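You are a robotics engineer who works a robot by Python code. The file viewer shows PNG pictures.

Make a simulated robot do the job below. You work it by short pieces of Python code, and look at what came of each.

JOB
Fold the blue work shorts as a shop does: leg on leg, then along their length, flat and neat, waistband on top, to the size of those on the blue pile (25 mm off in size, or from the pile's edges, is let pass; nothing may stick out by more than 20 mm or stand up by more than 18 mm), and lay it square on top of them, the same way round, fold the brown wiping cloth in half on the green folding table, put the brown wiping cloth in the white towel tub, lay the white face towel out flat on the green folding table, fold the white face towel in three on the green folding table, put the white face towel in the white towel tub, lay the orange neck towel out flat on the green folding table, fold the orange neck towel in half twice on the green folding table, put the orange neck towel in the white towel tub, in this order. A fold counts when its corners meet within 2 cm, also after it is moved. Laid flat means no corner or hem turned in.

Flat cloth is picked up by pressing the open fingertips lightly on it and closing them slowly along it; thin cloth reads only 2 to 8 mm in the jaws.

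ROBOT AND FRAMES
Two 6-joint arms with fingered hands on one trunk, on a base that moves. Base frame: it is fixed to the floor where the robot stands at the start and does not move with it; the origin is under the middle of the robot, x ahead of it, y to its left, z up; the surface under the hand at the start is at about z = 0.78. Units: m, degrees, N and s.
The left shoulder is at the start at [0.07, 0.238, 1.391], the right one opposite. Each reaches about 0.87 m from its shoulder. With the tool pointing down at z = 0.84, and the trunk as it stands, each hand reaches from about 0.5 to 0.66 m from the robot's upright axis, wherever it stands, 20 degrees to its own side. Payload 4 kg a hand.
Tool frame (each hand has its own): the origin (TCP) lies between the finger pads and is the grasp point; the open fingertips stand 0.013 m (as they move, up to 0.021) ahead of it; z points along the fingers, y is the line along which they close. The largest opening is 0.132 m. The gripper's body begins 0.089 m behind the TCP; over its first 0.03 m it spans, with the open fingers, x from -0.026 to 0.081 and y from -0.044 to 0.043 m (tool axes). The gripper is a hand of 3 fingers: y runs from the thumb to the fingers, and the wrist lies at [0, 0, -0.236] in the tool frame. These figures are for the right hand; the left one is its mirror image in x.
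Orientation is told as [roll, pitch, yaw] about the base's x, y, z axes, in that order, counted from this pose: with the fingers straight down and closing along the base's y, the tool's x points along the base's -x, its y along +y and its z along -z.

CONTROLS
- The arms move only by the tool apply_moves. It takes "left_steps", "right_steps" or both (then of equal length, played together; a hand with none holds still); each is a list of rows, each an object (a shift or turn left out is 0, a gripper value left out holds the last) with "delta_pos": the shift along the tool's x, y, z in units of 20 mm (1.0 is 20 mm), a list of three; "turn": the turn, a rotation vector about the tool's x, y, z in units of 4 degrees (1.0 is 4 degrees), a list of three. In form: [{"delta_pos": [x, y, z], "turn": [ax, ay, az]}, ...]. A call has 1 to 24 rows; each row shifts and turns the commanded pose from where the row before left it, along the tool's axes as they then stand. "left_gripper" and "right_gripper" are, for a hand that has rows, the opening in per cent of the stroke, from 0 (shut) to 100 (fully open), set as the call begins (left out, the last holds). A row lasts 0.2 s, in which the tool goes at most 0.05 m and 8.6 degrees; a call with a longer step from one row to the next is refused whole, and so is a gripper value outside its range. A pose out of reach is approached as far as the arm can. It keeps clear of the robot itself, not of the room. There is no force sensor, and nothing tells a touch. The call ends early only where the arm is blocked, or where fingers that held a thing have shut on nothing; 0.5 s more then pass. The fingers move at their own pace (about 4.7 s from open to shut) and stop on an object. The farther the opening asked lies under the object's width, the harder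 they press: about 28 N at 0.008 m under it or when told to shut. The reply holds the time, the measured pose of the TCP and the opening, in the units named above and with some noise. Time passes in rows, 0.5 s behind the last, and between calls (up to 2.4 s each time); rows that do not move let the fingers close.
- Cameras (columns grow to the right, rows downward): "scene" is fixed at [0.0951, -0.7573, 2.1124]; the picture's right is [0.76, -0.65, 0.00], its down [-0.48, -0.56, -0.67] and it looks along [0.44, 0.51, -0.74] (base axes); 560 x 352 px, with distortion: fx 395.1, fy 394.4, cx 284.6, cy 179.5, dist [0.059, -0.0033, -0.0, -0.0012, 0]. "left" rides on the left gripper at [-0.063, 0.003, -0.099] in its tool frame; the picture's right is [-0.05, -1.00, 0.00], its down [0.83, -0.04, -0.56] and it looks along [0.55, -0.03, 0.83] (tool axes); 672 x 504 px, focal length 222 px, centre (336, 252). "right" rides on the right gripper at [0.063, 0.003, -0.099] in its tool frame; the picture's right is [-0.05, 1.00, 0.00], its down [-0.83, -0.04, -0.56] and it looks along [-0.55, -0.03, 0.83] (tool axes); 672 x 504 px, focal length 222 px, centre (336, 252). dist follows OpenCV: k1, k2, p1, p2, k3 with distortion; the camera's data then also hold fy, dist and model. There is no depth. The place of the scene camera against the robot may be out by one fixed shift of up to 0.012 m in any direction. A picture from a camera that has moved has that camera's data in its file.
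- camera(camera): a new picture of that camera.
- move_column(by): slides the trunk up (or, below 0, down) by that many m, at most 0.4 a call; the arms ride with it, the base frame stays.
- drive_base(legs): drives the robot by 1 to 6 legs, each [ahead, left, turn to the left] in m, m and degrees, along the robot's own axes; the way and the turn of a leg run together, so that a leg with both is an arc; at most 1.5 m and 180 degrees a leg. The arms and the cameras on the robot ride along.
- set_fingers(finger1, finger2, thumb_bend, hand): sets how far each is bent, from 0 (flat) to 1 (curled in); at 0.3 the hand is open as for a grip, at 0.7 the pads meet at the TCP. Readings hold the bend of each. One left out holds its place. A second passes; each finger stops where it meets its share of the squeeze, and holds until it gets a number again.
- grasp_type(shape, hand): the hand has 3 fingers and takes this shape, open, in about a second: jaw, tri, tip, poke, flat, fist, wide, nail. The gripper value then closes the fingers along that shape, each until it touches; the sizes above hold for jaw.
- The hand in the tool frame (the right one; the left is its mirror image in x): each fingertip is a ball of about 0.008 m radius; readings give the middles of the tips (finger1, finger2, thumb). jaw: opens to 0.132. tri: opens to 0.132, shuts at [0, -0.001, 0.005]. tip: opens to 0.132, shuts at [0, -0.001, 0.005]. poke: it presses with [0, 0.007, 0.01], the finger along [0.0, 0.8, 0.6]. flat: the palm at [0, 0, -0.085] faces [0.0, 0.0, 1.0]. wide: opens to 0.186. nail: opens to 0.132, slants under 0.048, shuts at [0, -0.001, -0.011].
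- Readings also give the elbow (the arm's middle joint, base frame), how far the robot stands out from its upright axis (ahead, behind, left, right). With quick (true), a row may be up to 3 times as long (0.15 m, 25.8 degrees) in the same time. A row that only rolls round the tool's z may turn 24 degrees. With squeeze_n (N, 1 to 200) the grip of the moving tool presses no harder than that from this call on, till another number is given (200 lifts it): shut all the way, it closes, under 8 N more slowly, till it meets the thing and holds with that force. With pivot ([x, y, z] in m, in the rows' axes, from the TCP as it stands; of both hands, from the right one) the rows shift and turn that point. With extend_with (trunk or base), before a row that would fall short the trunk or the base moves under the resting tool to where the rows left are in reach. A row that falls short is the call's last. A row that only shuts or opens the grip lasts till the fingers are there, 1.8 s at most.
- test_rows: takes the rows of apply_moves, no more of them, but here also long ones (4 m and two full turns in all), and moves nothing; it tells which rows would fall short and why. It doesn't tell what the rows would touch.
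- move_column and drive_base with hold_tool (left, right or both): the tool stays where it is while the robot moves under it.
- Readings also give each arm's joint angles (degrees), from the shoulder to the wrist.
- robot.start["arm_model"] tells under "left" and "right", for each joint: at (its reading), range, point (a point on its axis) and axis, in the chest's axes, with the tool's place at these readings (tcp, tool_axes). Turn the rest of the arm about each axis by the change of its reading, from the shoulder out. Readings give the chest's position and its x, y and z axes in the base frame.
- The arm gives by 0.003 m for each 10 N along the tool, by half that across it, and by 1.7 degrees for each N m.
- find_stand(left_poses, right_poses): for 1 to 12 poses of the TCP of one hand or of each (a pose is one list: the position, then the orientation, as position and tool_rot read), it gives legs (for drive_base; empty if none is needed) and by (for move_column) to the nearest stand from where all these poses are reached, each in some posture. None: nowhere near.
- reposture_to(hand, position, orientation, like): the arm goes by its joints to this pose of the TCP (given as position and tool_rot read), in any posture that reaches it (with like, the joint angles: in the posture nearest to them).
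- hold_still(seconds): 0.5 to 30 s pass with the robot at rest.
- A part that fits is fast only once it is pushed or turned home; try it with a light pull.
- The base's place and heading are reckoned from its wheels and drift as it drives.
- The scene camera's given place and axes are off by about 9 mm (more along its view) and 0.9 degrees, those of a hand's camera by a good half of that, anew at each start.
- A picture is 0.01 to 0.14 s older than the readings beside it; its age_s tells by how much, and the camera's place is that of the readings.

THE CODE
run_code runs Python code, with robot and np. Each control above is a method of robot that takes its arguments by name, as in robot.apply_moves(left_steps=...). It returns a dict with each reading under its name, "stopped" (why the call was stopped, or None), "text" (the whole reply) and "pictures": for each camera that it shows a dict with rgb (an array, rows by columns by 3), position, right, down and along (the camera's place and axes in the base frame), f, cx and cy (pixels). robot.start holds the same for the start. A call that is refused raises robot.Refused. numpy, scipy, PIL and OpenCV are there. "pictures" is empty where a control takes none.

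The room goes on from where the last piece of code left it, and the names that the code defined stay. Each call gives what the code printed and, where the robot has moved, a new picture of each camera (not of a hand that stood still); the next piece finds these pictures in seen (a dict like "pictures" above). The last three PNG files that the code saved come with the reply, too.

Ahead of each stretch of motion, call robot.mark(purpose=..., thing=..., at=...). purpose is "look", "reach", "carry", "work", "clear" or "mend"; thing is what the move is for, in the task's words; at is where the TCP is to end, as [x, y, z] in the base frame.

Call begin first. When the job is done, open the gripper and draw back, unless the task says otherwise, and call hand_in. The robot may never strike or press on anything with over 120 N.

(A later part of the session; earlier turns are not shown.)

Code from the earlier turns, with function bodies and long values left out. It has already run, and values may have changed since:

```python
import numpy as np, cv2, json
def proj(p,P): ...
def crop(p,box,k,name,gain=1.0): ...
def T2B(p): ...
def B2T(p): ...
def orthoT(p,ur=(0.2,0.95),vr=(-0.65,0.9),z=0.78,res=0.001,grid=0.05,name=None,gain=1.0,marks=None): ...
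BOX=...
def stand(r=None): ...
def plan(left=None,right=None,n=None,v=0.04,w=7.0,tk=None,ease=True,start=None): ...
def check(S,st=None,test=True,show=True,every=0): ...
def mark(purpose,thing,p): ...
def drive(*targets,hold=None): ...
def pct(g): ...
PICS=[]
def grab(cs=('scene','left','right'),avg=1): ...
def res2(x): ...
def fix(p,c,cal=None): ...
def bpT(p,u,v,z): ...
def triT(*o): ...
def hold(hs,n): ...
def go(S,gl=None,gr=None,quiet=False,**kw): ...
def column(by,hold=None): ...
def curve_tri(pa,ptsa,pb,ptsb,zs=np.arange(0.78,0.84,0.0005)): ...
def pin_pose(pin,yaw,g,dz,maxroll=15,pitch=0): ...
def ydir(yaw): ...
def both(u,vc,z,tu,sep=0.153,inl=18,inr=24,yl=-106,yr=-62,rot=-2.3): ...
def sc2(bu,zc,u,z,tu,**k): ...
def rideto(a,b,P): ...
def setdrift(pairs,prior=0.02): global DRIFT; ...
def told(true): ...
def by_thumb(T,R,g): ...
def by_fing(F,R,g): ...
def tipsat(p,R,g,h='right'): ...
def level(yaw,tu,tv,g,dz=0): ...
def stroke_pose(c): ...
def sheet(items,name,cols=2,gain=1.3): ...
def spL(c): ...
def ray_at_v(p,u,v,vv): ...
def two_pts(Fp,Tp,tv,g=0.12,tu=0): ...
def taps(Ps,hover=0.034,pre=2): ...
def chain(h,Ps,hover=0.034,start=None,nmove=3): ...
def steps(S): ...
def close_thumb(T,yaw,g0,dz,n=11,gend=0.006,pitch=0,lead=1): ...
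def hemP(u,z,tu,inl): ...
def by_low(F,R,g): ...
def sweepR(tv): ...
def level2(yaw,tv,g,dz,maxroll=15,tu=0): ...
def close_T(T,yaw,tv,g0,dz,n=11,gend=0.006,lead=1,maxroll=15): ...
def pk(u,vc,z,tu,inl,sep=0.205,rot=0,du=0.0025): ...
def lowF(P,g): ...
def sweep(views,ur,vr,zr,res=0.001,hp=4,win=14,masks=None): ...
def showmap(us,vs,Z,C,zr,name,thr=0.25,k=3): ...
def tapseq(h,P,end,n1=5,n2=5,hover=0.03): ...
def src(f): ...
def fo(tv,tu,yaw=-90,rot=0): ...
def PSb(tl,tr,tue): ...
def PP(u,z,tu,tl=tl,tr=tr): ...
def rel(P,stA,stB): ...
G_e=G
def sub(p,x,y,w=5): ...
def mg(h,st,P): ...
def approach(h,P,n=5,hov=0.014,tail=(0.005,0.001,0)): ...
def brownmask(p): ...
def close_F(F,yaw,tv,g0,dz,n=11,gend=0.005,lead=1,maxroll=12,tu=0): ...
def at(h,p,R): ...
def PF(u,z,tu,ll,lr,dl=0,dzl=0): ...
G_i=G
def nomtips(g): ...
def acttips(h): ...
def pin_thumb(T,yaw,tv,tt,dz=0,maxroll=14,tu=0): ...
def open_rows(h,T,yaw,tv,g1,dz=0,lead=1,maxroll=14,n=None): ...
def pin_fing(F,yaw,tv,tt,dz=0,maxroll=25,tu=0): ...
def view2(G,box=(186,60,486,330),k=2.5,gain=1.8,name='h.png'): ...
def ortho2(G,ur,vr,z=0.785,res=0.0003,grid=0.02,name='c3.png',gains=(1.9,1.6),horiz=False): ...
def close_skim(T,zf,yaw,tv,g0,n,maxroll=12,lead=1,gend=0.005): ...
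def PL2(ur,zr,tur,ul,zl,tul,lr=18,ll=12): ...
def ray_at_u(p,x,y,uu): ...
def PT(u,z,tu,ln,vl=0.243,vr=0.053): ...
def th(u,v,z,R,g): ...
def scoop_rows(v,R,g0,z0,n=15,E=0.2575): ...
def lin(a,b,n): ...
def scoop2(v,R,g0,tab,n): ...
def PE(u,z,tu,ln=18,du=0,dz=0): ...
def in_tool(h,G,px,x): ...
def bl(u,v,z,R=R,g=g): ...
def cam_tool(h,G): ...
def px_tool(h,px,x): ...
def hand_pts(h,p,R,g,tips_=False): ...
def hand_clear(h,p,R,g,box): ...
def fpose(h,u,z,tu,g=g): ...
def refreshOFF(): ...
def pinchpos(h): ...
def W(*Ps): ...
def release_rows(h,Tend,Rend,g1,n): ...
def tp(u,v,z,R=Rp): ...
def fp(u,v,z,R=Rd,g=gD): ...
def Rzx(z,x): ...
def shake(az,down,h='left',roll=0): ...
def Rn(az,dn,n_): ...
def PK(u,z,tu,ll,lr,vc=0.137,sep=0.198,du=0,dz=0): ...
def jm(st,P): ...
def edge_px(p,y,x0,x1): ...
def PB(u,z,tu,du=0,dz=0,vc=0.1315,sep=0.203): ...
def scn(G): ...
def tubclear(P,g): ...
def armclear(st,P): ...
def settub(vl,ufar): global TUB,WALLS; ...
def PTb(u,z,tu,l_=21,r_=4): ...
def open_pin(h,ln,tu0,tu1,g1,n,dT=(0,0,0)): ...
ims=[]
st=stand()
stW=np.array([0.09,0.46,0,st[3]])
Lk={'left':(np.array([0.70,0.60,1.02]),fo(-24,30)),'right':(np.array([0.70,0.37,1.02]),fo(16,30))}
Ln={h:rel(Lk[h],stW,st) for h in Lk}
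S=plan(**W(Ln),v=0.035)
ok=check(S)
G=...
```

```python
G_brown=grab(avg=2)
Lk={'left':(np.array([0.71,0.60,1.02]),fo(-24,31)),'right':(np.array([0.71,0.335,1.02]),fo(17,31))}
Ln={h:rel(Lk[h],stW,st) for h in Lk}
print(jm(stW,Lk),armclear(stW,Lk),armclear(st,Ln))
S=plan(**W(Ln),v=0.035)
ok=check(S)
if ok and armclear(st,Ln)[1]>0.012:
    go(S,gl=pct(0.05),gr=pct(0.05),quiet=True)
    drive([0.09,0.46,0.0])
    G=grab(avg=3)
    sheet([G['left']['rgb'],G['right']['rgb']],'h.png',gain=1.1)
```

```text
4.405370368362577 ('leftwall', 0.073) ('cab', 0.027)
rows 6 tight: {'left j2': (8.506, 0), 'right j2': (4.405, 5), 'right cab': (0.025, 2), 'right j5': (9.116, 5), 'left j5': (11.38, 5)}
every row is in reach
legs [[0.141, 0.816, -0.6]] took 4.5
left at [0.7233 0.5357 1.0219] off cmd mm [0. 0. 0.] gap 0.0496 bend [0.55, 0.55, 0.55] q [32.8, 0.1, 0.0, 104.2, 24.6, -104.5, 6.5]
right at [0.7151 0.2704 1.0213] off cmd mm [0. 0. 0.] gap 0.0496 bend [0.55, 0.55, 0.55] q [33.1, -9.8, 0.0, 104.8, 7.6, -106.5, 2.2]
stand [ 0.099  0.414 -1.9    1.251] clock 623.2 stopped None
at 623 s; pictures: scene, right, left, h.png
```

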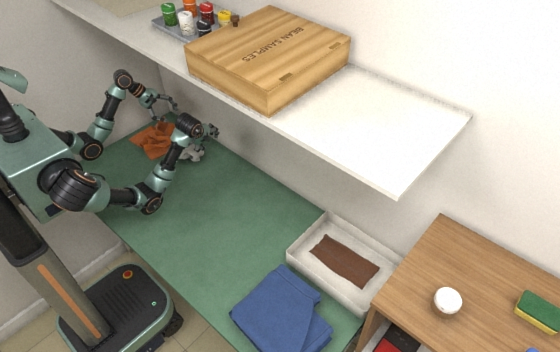

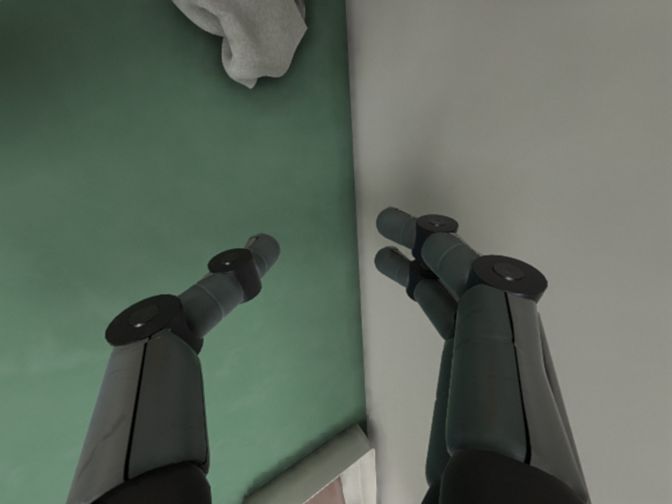

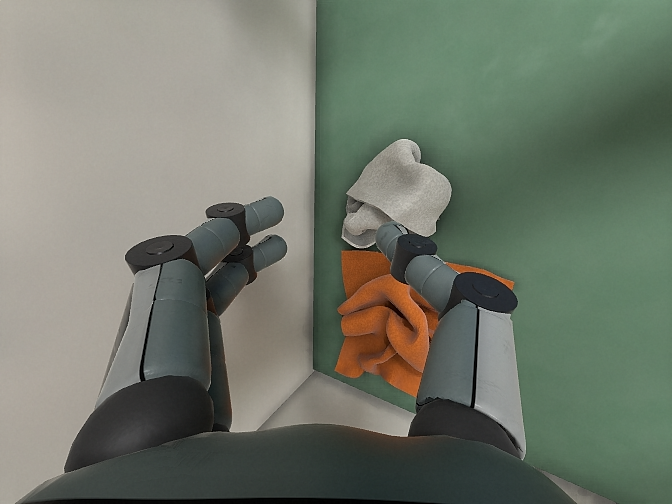

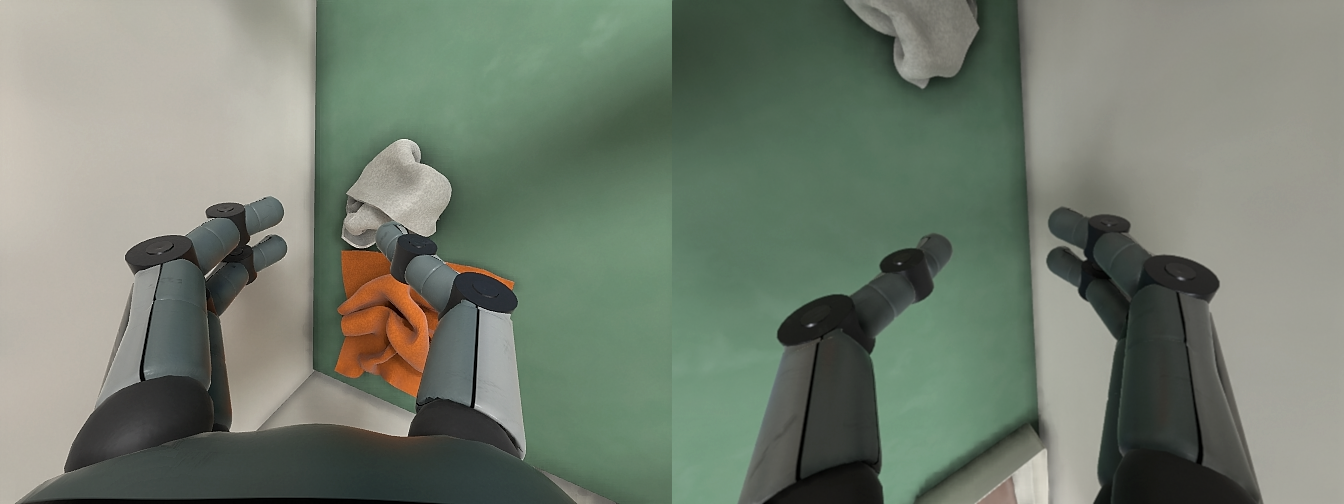

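```python
G=grab(avg=6)
crop(G['left'],(330,125,470,260),8,'a.png',1.5); crop(G['right'],(165,0,320,100),7,'b.png',2.0)
print('table corner',bpT(G['left'],314,370,0.781).round(4),'back edge',bpT(G['left'],316,10,0.781).round(4),bpT(G['right'],350,100,0.781).round(4),bpT(G['right'],365,420,0.781).round(4))
print('left edge',bpT(G['left'],412,412,0.781).round(4),bpT(G['left'],580,497,0.781).round(4))
print('orange corners',[bpT(G['left'],x,y,0.785).round(4).tolist() for x,y in[(341,251),(515,281),(335,371)]])
sc=scn(G); print('scene says corner',bpT(sc,169.5,110.8,0.781).round(4),'orange',bpT(sc,151,159.3,0.785).round(4))
```

```text
table corner [0.9033 0.8429 0.781 ] back edge [0.9006 0.1993 0.781 ] [0.8977 0.4249 0.781 ] [ 0.888  -0.2698  0.781 ]
left edge [0.7059 0.8426 0.781 ] [0.5051 0.8601 0.781 ]
orange corners [[0.8435, 0.5854, 0.785], [0.6001, 0.5996, 0.785], [0.8509, 0.8219, 0.785]]
scene says corner [0.9054 0.8502 0.781 ] orange [0.6065 0.6123 0.785 ]
at 623 s; pictures: a.png, b.png
```

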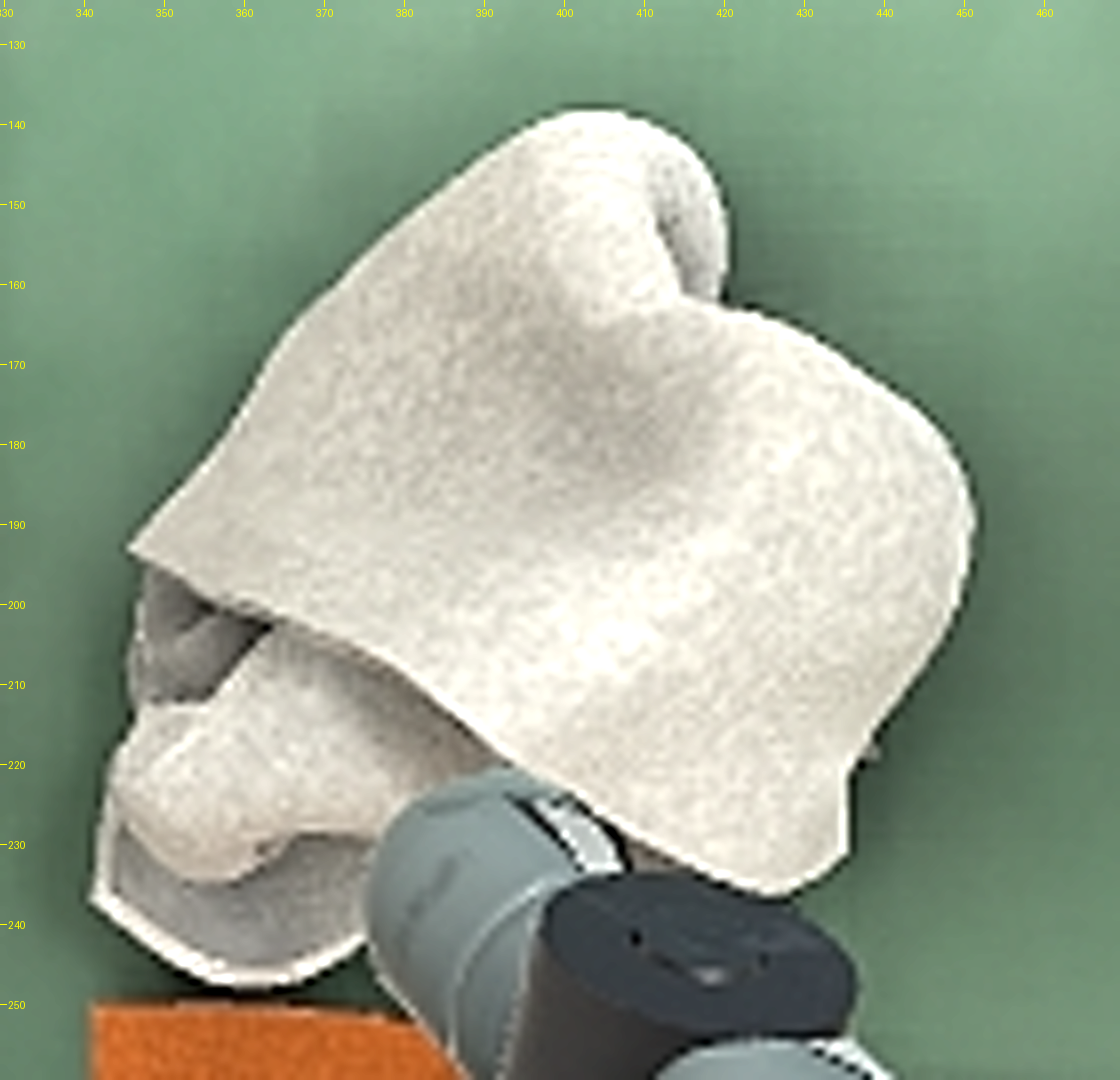

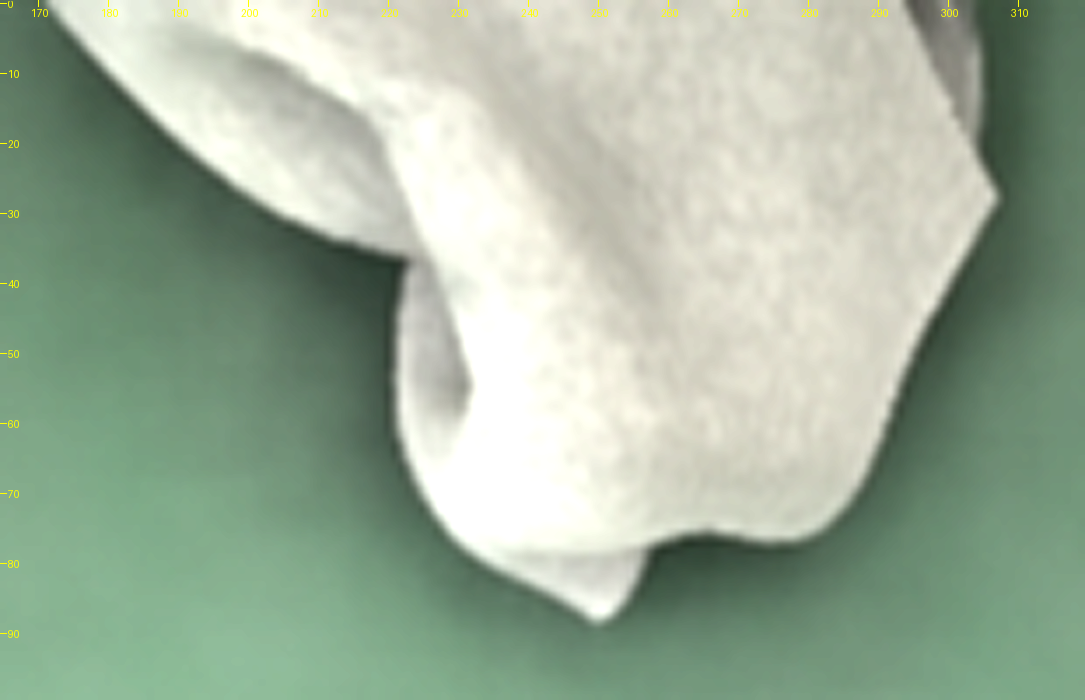

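```python
print('corner',triT((G['left'],345.5,193),(G['right'],307,27.5)))
zs=np.arange(0.79,0.88,0.0005)
print('edge to right',curve_tri(G['right'],[(302,37),(296,47),(292,58),(288,68),(280,77)],G['left'],[(345.5,193),(356,182),(362,172),(368,164),(378,153),(390,143),(398,139)],zs))
print('edge to left',curve_tri(G['right'],[(302,18),(298,9),(294,1)],G['left'],[(345.5,193),(355,198.5),(365,202),(377,207),(392,219)],zs))
us,vs,Z,C=sweep([G['left'],G['right']],(0.68,0.88),(0.42,0.60),np.arange(0.78,0.875,0.002))[:4] if False else (None,)*4
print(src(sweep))
for z in(0.80,0.82,0.84): print(z,[bpT(G['left'],x,y,z).round(3).tolist() for x,y in[(341,237),(362,248),(377,242),(451,190),(403,138),(426,236)]])
```

```text
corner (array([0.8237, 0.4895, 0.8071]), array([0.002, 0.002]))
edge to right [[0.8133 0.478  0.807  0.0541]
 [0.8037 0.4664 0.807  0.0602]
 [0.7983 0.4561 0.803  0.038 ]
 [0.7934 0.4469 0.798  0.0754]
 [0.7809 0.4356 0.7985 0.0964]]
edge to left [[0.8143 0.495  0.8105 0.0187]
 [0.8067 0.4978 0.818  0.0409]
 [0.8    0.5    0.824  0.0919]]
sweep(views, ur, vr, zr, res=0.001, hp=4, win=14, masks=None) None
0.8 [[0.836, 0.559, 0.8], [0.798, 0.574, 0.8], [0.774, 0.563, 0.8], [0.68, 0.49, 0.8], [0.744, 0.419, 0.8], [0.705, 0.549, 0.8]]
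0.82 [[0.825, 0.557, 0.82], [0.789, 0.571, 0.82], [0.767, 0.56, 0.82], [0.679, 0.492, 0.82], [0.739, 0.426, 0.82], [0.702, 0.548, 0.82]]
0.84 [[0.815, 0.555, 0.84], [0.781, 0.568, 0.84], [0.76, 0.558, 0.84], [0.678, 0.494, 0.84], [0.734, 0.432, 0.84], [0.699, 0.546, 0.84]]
at 623 s; pictures: none, as the robot has not moved
```

```python
raw=[o for t,o in PICS if 'scene' in o and abs(t-615.2)<1.0][-1]['scene']
sc0=fix(raw,'scene'); 
d=bpT(G['left'],515,281,0.785)-bpT(sc0,151,159.3,0.785); d2=bpT(G['left'],314,370,0.781)-bpT(sc0,169.5,110.8,0.781); print(d.round(4),d2.round(4))
off=(d+d2)/2; off[2]=0; print('off',off)
sc0=dict(sc0); sc0['position']=sc0['position']+T2B(off)
print('upright corner',triT((G['left'],341,237),(sc0,191,134.7)))
print('top corner check',proj(sc0,T2B([0.8237,0.4895,0.8071])).round(1))
crop(sc0,(165,125,210,168),22,'s.png',1.15)
for nm,g_ in(('e',G_e),('i',G_i)): print(nm)
crop(G_e['right'],(480,165,672,335),6,'a.png',1.3); crop(G_i['left'],(225,0,345,80),9,'b.png',1.4)
```

```text
[ 0.0012  0.0009 -0.    ] [ 0.0055  0.0063 -0.    ]
off [0.00334989 0.00360744 0.        ]
upright corner (array([0.8207, 0.5566, 0.8248]), array([0.0018, 0.0018]))
top corner check [201.4 142.7]
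e
i
at 623 s; pictures: s.png, a.png, b.png
```

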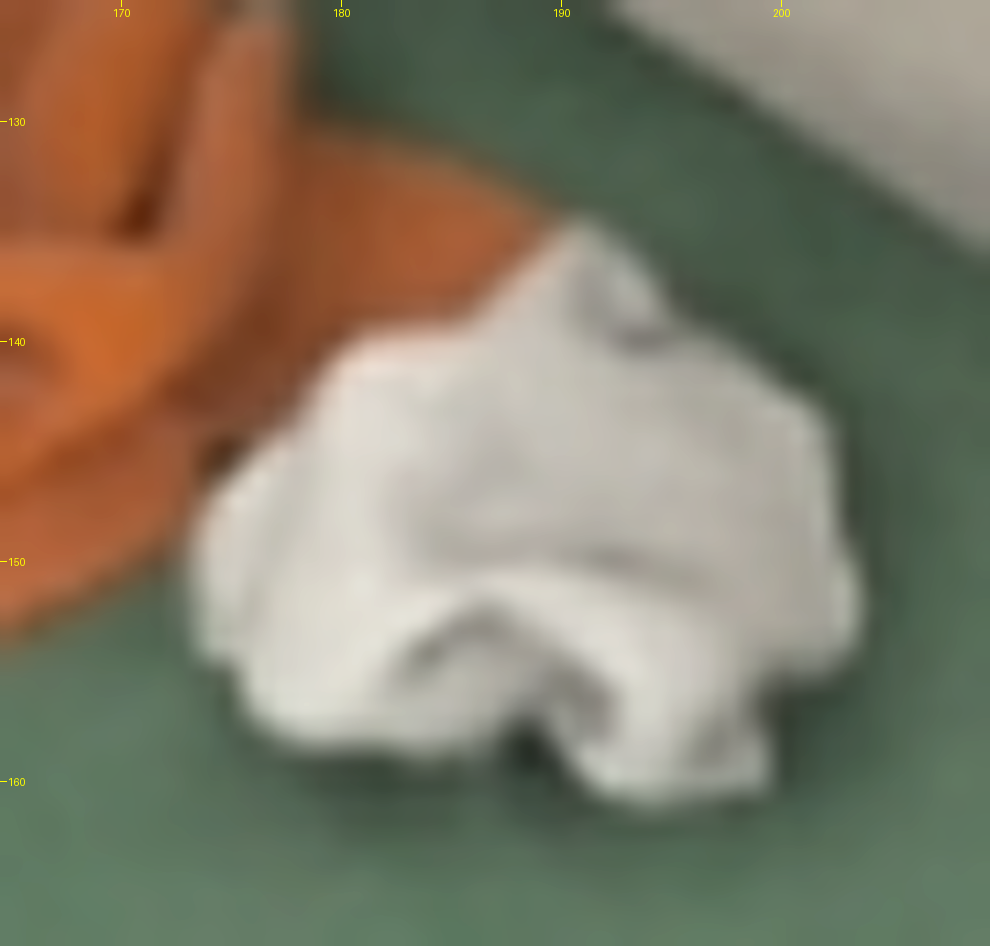

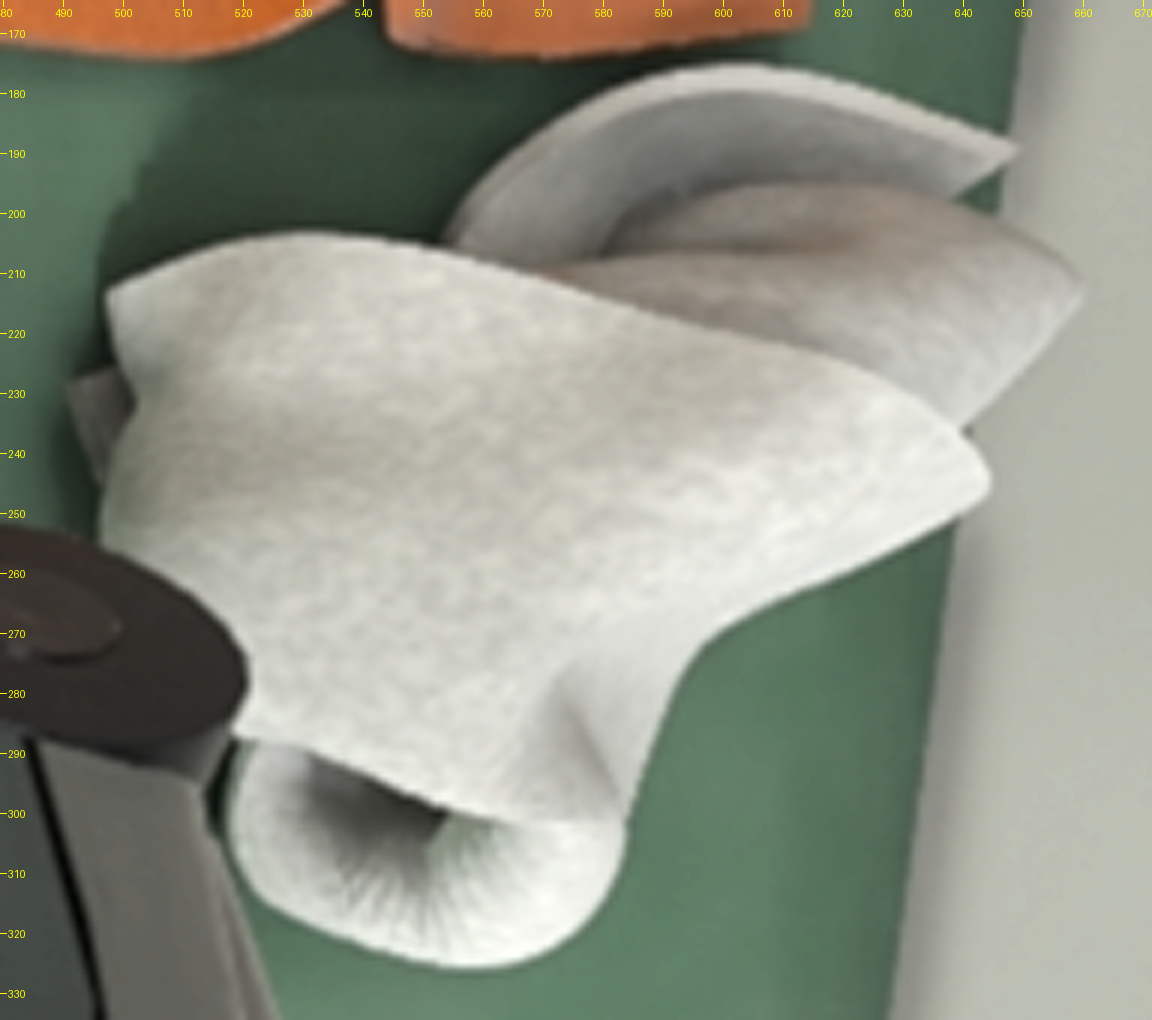

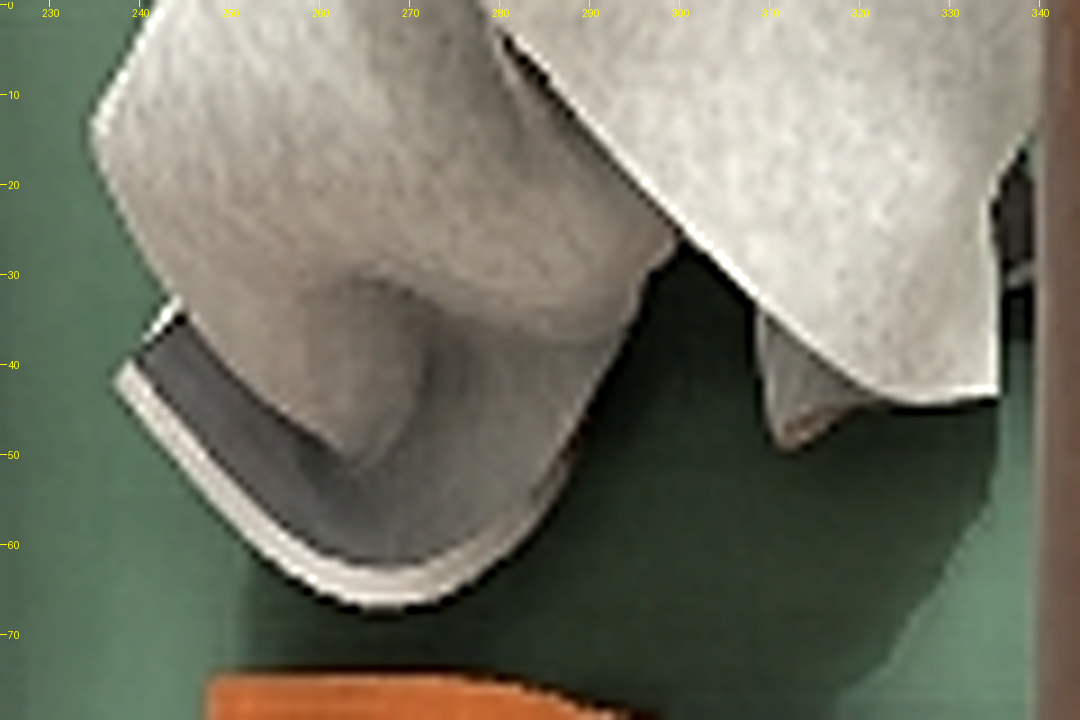

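```python
for px in[(174,154.3),(176,158),(173,151)]: print(px,triT((G['left'],436,231),(sc0,*px)))
st=stand(); print(st)
BOX['back']=([0.895,-3,0],[2,3,3]); BOX['leftwall']=([-3,0.84,0],[2,2,3]); settub(-0.245,0.868); BOX['back']=([0.893,-3,0],[2,3,3])
cW=np.array([0.693,0.543,0.825])
for ln,tu in((-25,45),(-30,50),(-35,55),(-40,55)):
    R=fo(ln,tu)
    print(ln,tu,[mg('left',st,(cW-d*R[:,2],R)) for d in(0.09,0.04,-0.015)])
```

```text
(174, 154.3) (array([0.6935, 0.5428, 0.7893]), array([0.0003, 0.0003]))
(176, 158) (array([0.6974, 0.5439, 0.76  ]), array([0.001, 0.001]))
(173, 151) (array([0.6917, 0.5412, 0.8132]), array([0.0002, 0.0002]))
[ 0.09873132  0.41426432 -1.9         1.2514    ]
-25 45 [([22.0, 26.0, 48.0], 0.053), ([15.0, 36.0, 51.0], 0.088), ([10.0, 49.0, 56.0], 0.086)]
-30 50 [([28.0, 29.0, 59.0], 0.02), ([19.0, 39.0, 59.0], 0.069), ([13.0, 51.0, 62.0], 0.086)]
-35 55 [([32.0, 34.0, 67.0], -0.002), ([23.0, 43.0, 65.0], 0.05), ([15.0, 54.0, 66.0], 0.073)]
-40 55 [([35.0, 39.0, 66.0], -0.016), ([25.0, 47.0, 63.0], 0.036), ([17.0, 57.0, 64.0], 0.068)]
at 623 s; pictures: none, as the robot has not moved
```

```python
Gw0=G
R=fo(-24,46); P=(cW-0.10*R[:,2]+[0,-0.015,0],R)
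S=plan(left=[P],v=0.03)
ok=check(S)
if ok:
    mark('reach','white face towel',cW)
    go(S)
    G=grab(('left',),avg=5)
    crop(G['left'],(220,40,460,300),4.5,'a.png',1.45)
```

```text
rows 8 tight: {'left j2': (11.973, 2)}
every row is in reach
left at [0.6286 0.5687 0.888 ] off cmd mm [ 1.3  0.  -0.5] gap 0.0496 bend [0.55, 0.55, 0.55] q [-6.1, 8.0, 0.0, 121.3, 29.6, -68.5, -3.1]
right at [0.7153 0.2714 1.0214] off cmd mm [0.2 1.  0.1] gap 0.0496 bend [0.55, 0.55, 0.55] q [33.2, -9.8, 0.0, 104.6, 7.7, -106.3, 2.2]
stand [ 0.098  0.415 -1.9    1.251] clock 625.8 stopped None
at 626 s; pictures: scene, left, a.png
```

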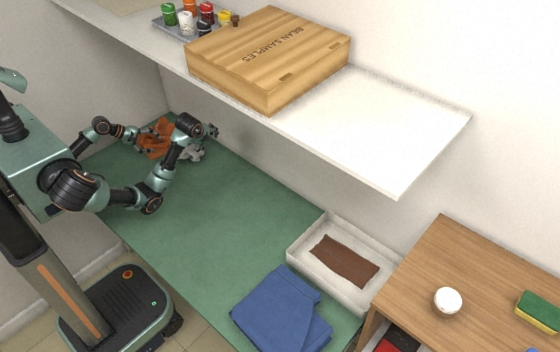

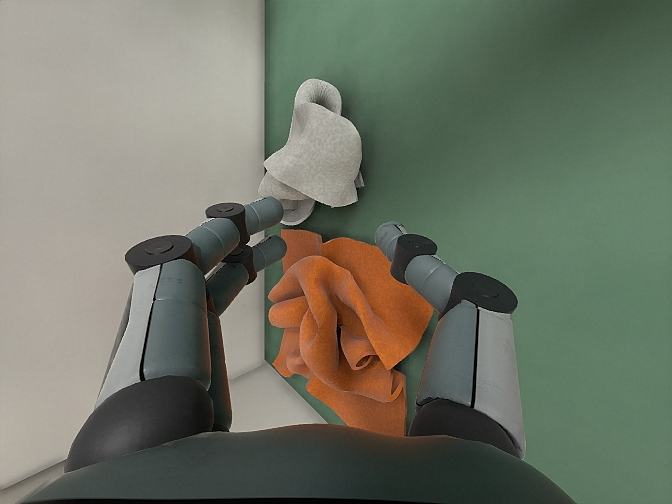

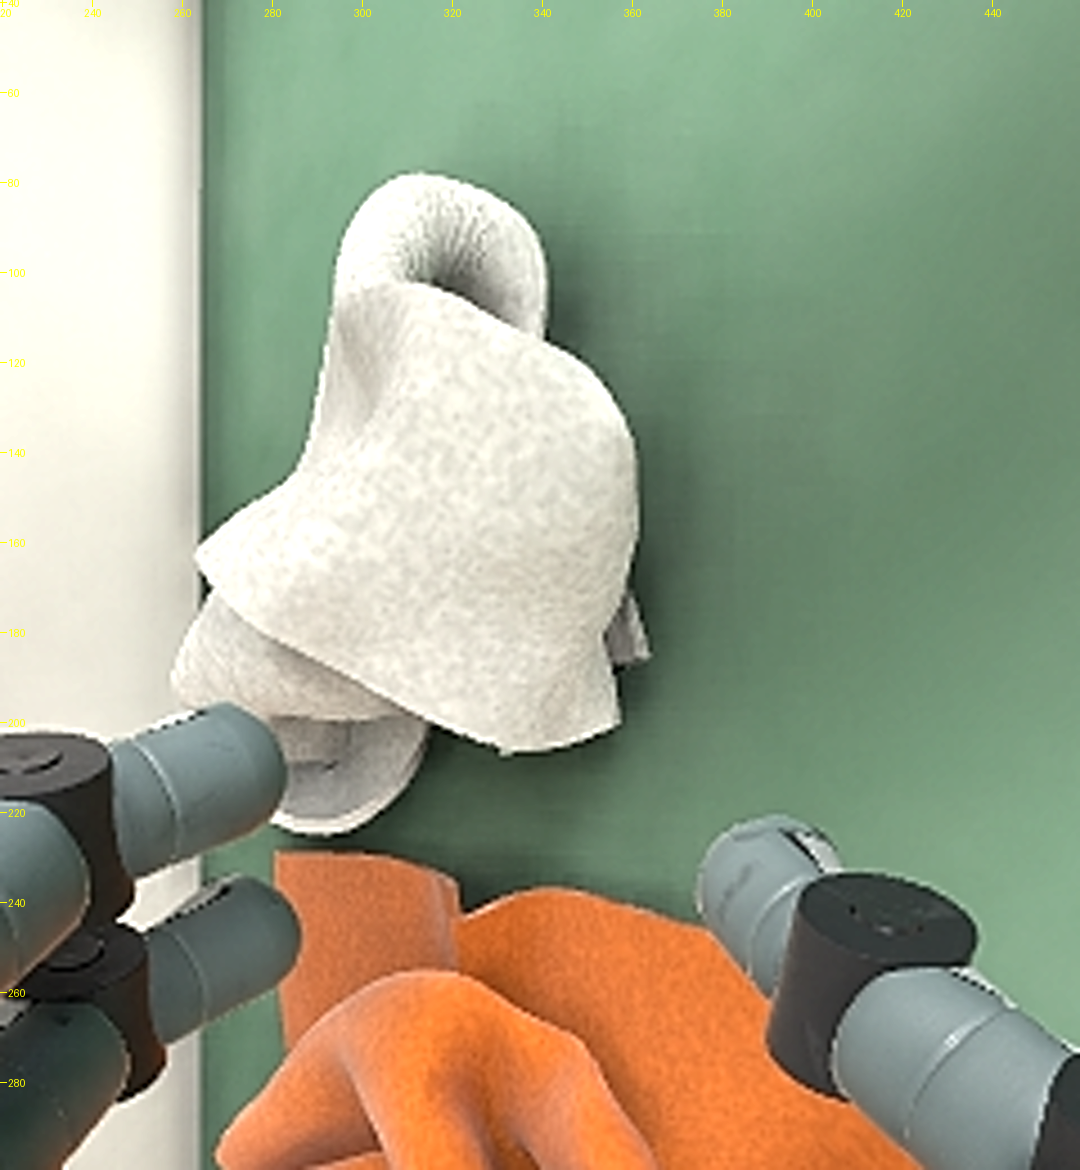

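```python
A_,B_=Gw0['left'],G['left']
print('corner',triT((A_,435.7,231),(B_,357.7,200)))
print('lower corner',triT((A_,439,218.5),(B_,364,185.5)))
print('notch',triT((A_,435.5,221),(B_,354,181)))
zs=np.arange(0.78,0.88,0.0005)
print('E1',curve_tri(B_,[(350,203.5),(340,206.5),(330,206),(315,199.5),(300,192),(285,184),(272,175)],A_,[(435.7,231),(431,235),(426,236.5),(415,233),(407,229),(398,223),(388,216),(377,207),(365,202),(355,198.5),(345.5,193)],zs))
print('E2',curve_tri(B_,[(356,190),(354,181),(358,172),(361,158),(360.5,140)],A_,[(435.7,231),(435.5,221),(441,213),(448,202),(451,190),(448,180),(440,172)],zs))
```

```text
corner (array([0.6942, 0.542 , 0.7869]), array([0.0009, 0.0009]))
lower corner (array([0.6923, 0.5258, 0.7802]), array([0.0001, 0.0001]))
notch (array([0.6941, 0.5262, 0.7955]), array([0.0029, 0.0029]))
E1 [[0.6963 0.5453 0.796  0.0186]
 [0.7016 0.5489 0.805  0.0748]
 [0.7021 0.5492 0.8185 0.4331]
 [0.6952 0.545  0.8435 0.1028]
 [0.7258 0.5372 0.837  0.1089]
 [0.7327 0.5309 0.8495 0.1032]
 [0.7418 0.5233 0.858  0.0782]]
E2 [[0.6954 0.5313 0.789  0.0465]
 [0.692  0.5236 0.797  0.1235]
 [0.6877 0.5155 0.797  0.0695]
 [0.6818 0.5043 0.801  0.1453]
 [0.6793 0.4905 0.8065 0.1186]]
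at 626 s; pictures: none, as the robot has not moved
```

```python
print('top edge',curve_tri(B_,[(281,222),(287,224),(293,224.5),(300,222),(306,217),(311,209)],A_,[(341.5,237),(346,240.5),(351,244),(357,246.8),(363,247.3),(369,245.5),(376,242)],zs))
print('inner fold',curve_tri(B_,[(283,208),(288,210),(293,209)],A_,[(344,226),(349,232),(355,234.5),(360,233),(366,229),(376,228)],zs))
crop(B_,(250,165,330,235),14,'a.png',1.45)
for z in(0.81,0.82,0.83): print(z,[bpT(A_,x,y,z).round(4).tolist() for x,y in[(344,226),(349,232),(355,234.5),(366,229)]])
```

```text
top edge [[0.8053 0.571  0.8085 0.0521]
 [0.8077 0.5738 0.7975 0.2234]
 [0.7985 0.5738 0.794  0.0059]
 [0.7882 0.5698 0.79   0.0778]
 [0.7794 0.5627 0.787  1.207 ]
 [0.7782 0.5519 0.78   8.6381]]
inner fold [[0.8149 0.5524 0.7995 0.0054]
 [0.8148 0.5547 0.7915 0.2274]
 [0.8114 0.553  0.7855 0.0308]]
0.81 [[0.8257, 0.5403, 0.81], [0.8166, 0.5493, 0.81], [0.8062, 0.5527, 0.81], [0.7883, 0.5434, 0.81]]
0.82 [[0.8205, 0.5398, 0.82], [0.8117, 0.5485, 0.82], [0.8016, 0.5517, 0.82], [0.7843, 0.5427, 0.82]]
0.83 [[0.8153, 0.5393, 0.83], [0.8068, 0.5477, 0.83], [0.797, 0.5508, 0.83], [0.7803, 0.5421, 0.83]]
at 626 s; pictures: a.png
```

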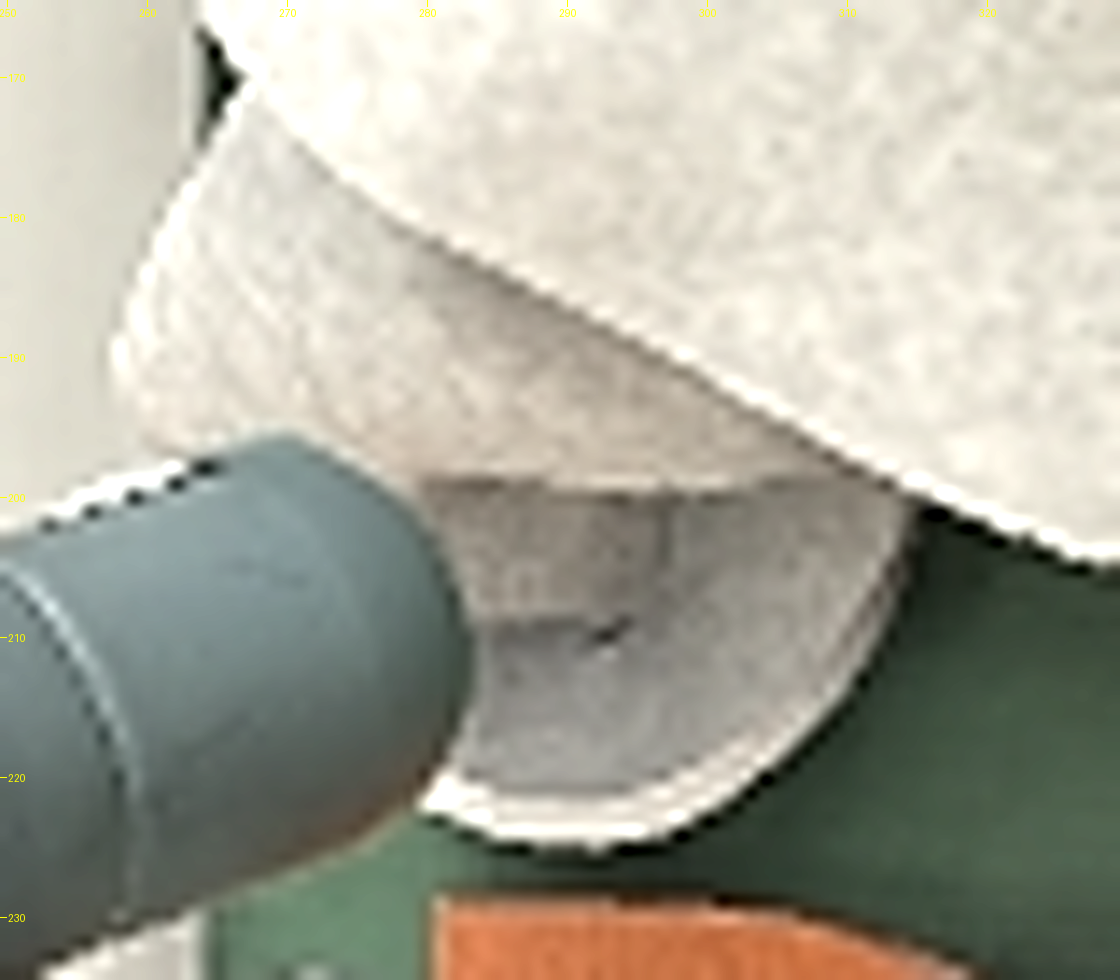

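```python
Rr=Gw0['right']
print('dimple',triT((A_,413,155),(B_,318,101)),triT((Rr,231,56),(B_,318,101)))
print('end',triT((A_,403,138),(B_,314,78)))
us,vs,Z,C=sweep([A_,B_,Rr],(0.66,0.86),(0.40,0.60),(0.78,0.88)) if False else (0,0,0,0)
orthoT(A_,(0.64,0.88),(0.38,0.62),0.81,0.0003,0.02,'a.png',1.4)
orthoT(Rr,(0.64,0.88),(0.38,0.62),0.81,0.0003,0.02,'b.png',1.9)
```

```text
dimple (array([0.7264, 0.4481, 0.8173]), array([0.0014, 0.0014])) (array([0.7265, 0.4457, 0.8136]), array([0.0039, 0.0039]))
end (array([0.7411, 0.4225, 0.8115]), array([0.0003, 0.0003]))
at 626 s; pictures: a.png, b.png
```

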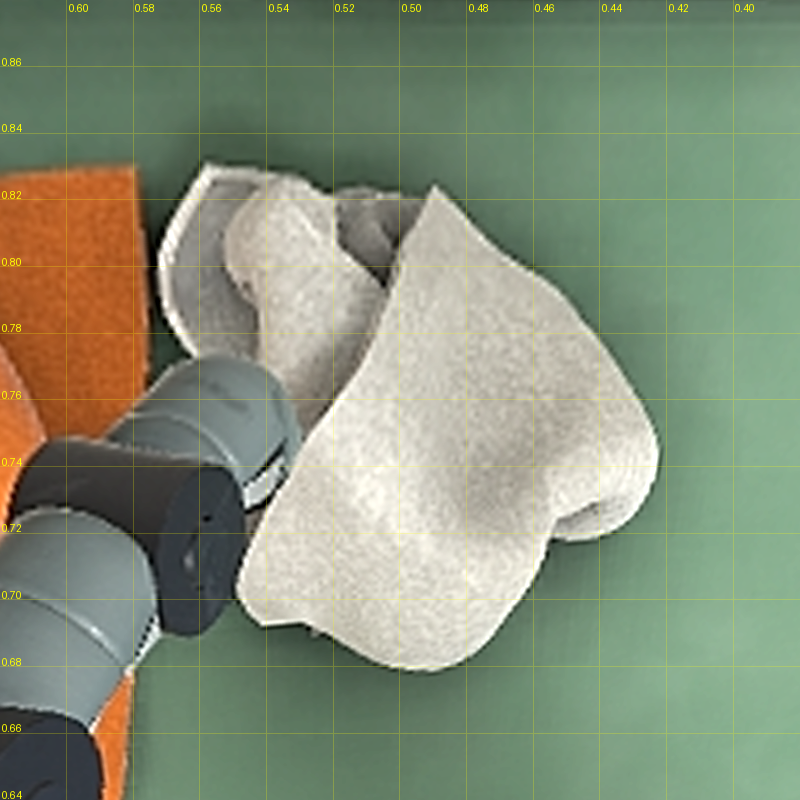

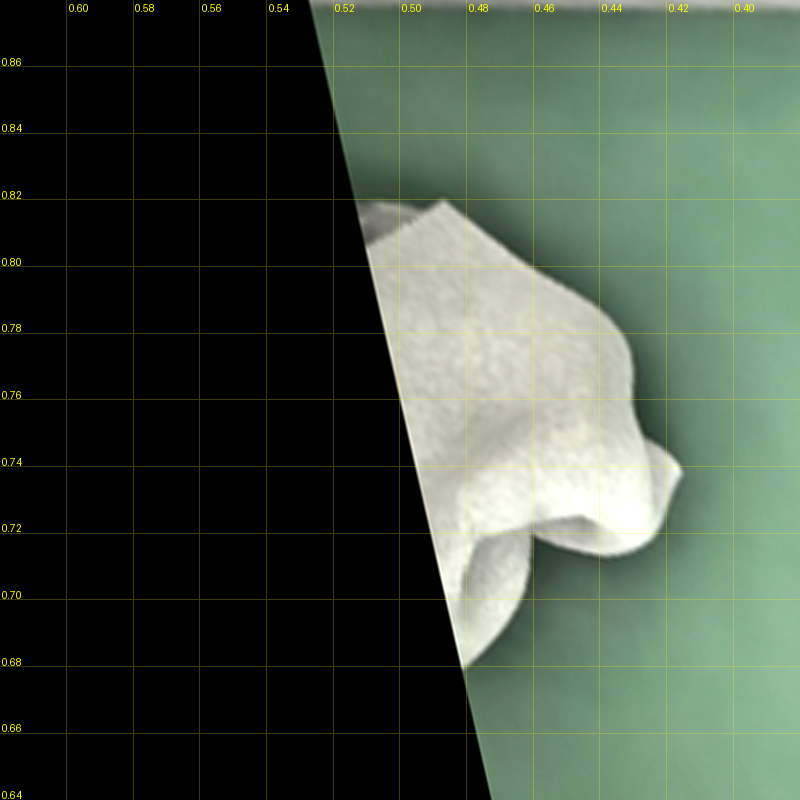

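```python
Rg=fo(-34,12); Pg=np.array([0.745,0.442,0.809])
S=plan(left=[(np.array([0.685,0.515,0.915]),fo(-31,26)),(Pg-0.07*Rg[:,2],Rg),(Pg,Rg)],v=0.022)
ok=check(S); print(tipsat(Pg,Rg,0.075).round(3),mg('left',stand(),(Pg,Rg)))
if ok:
    mark('reach','white face towel',Pg)
    go(S,gl=pct(0.075),quiet=True)
    Ga=grab(('left',))
    go(hold(['left'],13),gl=0)
    G=grab(('left','right'))
    sheet([Ga['left']['rgb'],G['left']['rgb']],'h.png',gain=1.2)
```

```text
rows 15 tight: {'left j2': (8.538, 14)}
every row is in reach
[[0.791 0.449 0.808]
 [0.788 0.429 0.821]
 [0.701 0.44  0.796]] ([9.0, 41.0, 36.0], 0.12)
left at [0.7459 0.4427 0.8082] off cmd mm [ 0.9  0.7 -0.8] gap 0.0022 bend [0.7, 0.69, 0.68] q [35.9, -6.3, 0.0, 57.6, 28.3, -79.8, -0.4]
right at [0.7153 0.2711 1.0214] off cmd mm [0.2 0.7 0.1] gap 0.0496 bend [0.55, 0.55, 0.55] q [33.1, -9.8, 0.0, 104.8, 7.7, -106.5, 2.2]
stand [ 0.099  0.415 -1.9    1.251] clock 636.0 stopped None
at 636 s; pictures: scene, left, h.png
```

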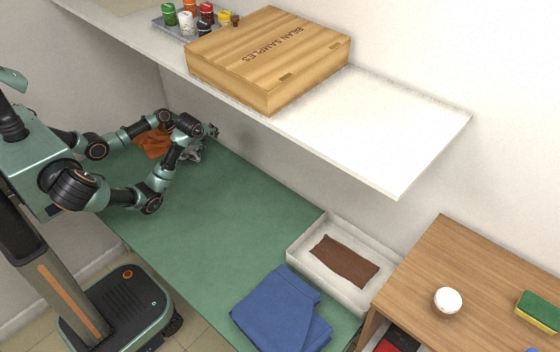

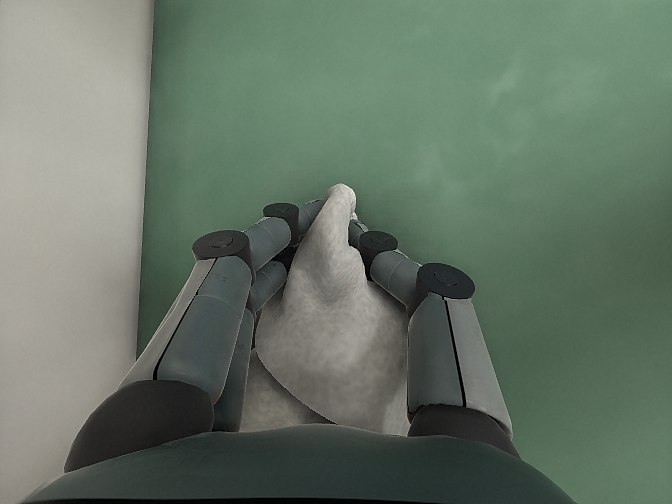

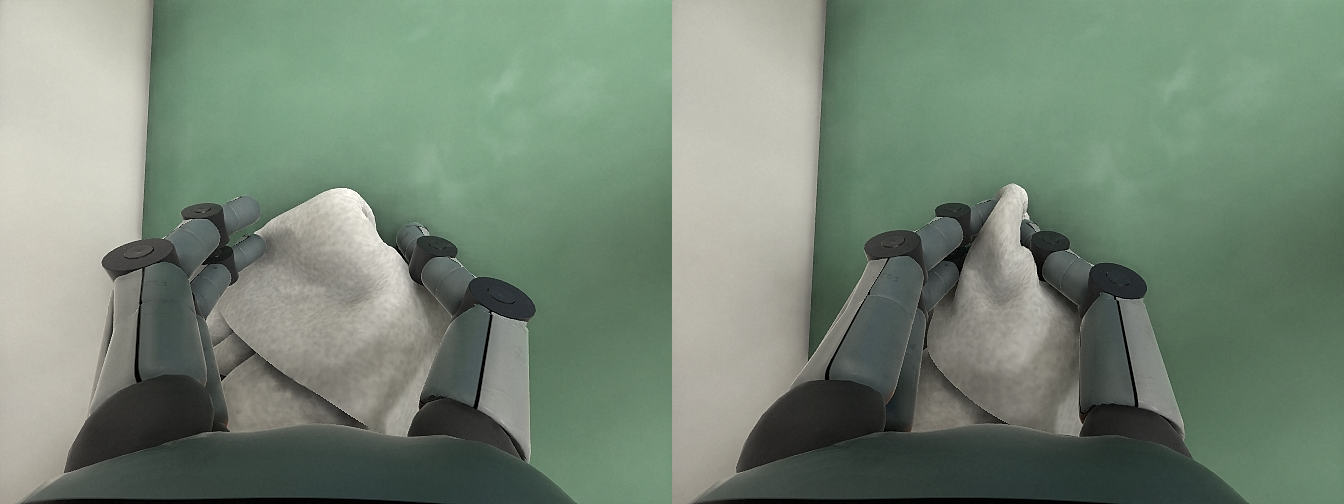

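```python
S=plan(left=[(np.array([0.742,0.445,0.90]),fo(-33,20)),(np.array([0.745,0.45,1.03]),fo(-32,40)),(np.array([0.75,0.455,1.16]),fo(-31,56))],v=0.03)
ok=check(S,every=4)
if ok:
    mark('carry','white face towel',S['left'][-1][0])
    go(S)
    G=grab(avg=1)
    sheet([G['left']['rgb'],G['right']['rgb']],'h.png',gain=1.3)
```

```text
0 left [0.744 0.442 0.82 ] [ 36.  -7.  59.  28. -81.   0.]
4 left [0.742 0.445 0.905] [ 32.  -8.  79.  24. -89.   3.]
8 left [0.745 0.449 1.014] [ 30. -11.  99.  20. -91.   1.]
12 left [0.748 0.453 1.117] [ 35. -14. 108.  17. -93.  -2.]
15 left [0.75  0.455 1.16 ] [ 38. -14. 110.  16. -93.  -3.]
rows 16 tight: {'left j2': (0.61, 12)}
every row is in reach
left at [0.7506 0.4555 1.1592] off cmd mm [ 0.6  0.5 -0.8] gap 0.0029 bend [0.7, 0.69, 0.68] q [37.4, -14.4, 0.0, 111.0, 15.6, -93.5, -2.7]
right at [0.7153 0.271  1.0213] off cmd mm [0.2 0.6 0. ] gap 0.0496 bend [0.55, 0.55, 0.55] q [33.1, -9.8, 0.0, 104.8, 7.7, -106.4, 2.2]
stand [ 0.099  0.415 -1.9    1.251] clock 639.6 stopped None
at 640 s; pictures: scene, left, h.png
```

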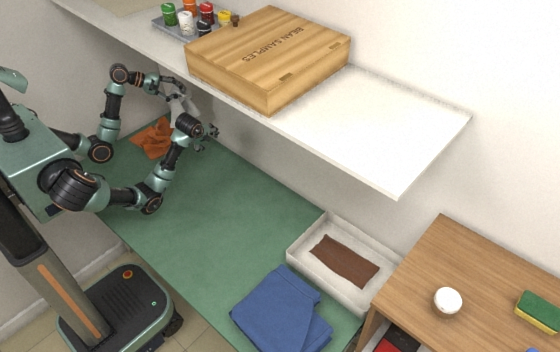

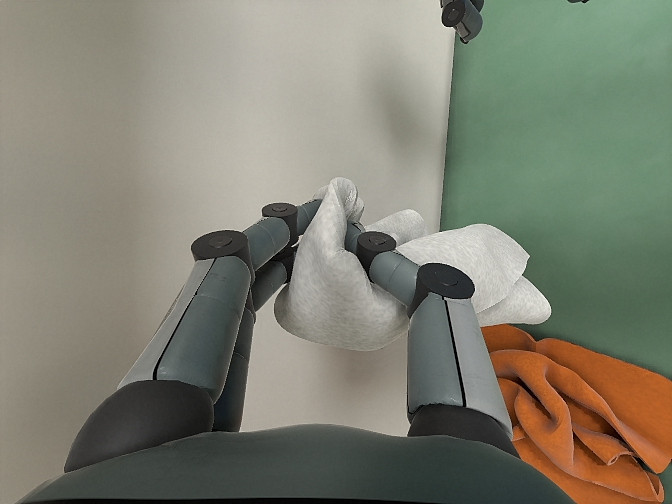

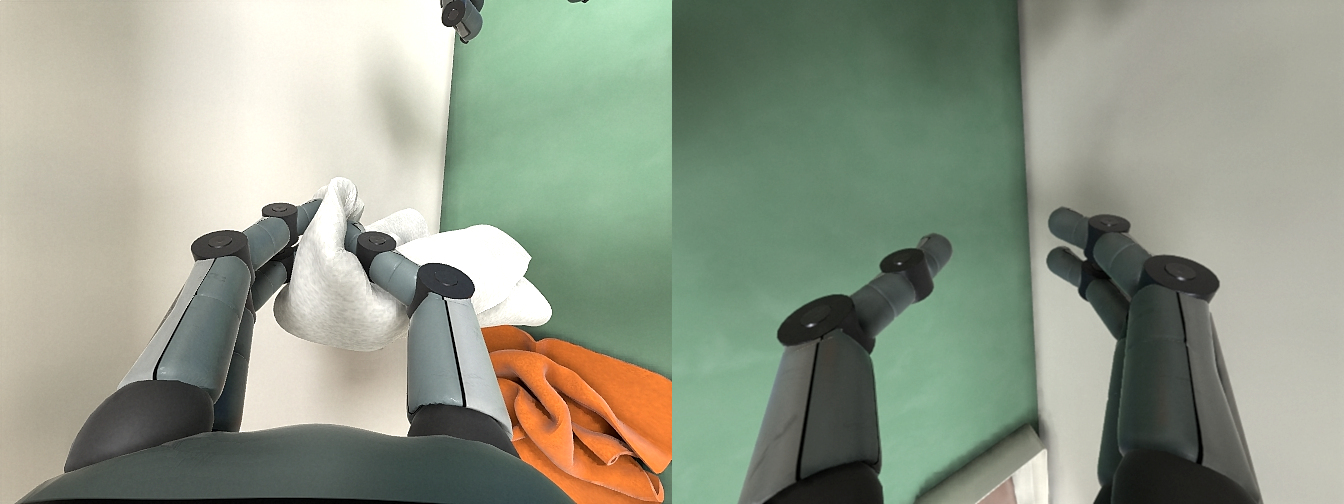

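```python
mark('carry','white face towel',[0.37,0.24,1.19])
drive([-0.385,0.19,0.0])
st=stand()
PLh=(np.array([0.385,st[1]+0.03,1.19]),fo(-28,62))
Rv=shake(52,5,'right')
PRv=(np.array([0.385,st[1]+0.06,1.0])-0.16*Rv[:,2],Rv)
for zc in(1.25,1.1,1.05): print(zc,mg('left',np.r_[st[:3],zc],PLh),mg('right',np.r_[st[:3],zc],PRv))
S=plan(left=[PLh],right=[PRv],v=0.025,w=7.5)
ok=check(S,every=5)
```

```text
legs [[-0.48, -0.233, 1.9]] took 3.8
left at [0.2676 0.27   1.1591] off cmd mm [0. 0. 0.] gap 0.0029 bend [0.7, 0.69, 0.68] q [37.4, -14.5, 0.0, 111.0, 15.6, -93.4, -2.7]
right at [0.2372 0.0849 1.0212] off cmd mm [0. 0. 0.] gap 0.0496 bend [0.55, 0.55, 0.55] q [33.1, -9.8, 0.0, 104.8, 7.7, -106.4, 2.2]
stand [-0.383  0.212 -0.5    1.251] clock 643.4 stopped None
1.25 ([6.0, 63.0, 42.0], 0.288) ([12.0, 58.0, 58.0], 0.211)
1.1 ([11.0, 56.0, 33.0], 0.288) ([15.0, 46.0, 49.0], 0.211)
1.05 ([12.0, 49.0, 32.0], 0.286) ([17.0, 45.0, 45.0], 0.202)
0 left [0.272 0.269 1.16 ] [ 38. -14. 109.  16. -92.  -3.]
0 right [0.239 0.087 1.021] [  33.   -9.  103.   11. -105.    4.]
5 left [0.315 0.259 1.172] [ 43. -14.  99.  15. -85.  -4.]
5 right [0.257 0.11  1.018] [ 30.   0.  99.  38. -88.  23.]
10 left [0.368 0.246 1.185] [ 50. -13.  86.  15. -76.  -6.]
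10 right [0.28  0.138 1.015] [ 23.   2.  90.  63. -64.  28.]
13 left [0.385 0.242 1.19 ] [ 53. -13.  81.  15. -73.  -6.]
13 right [0.287 0.147 1.014] [ 22.   1.  86.  72. -57.  25.]
rows 14 tight: {'left j2': (1.212, 0), 'right j2': (5.106, 0), 'right j5': (10.137, 0)}
every row is in reach
at 644 s; pictures: scene, right, left
```

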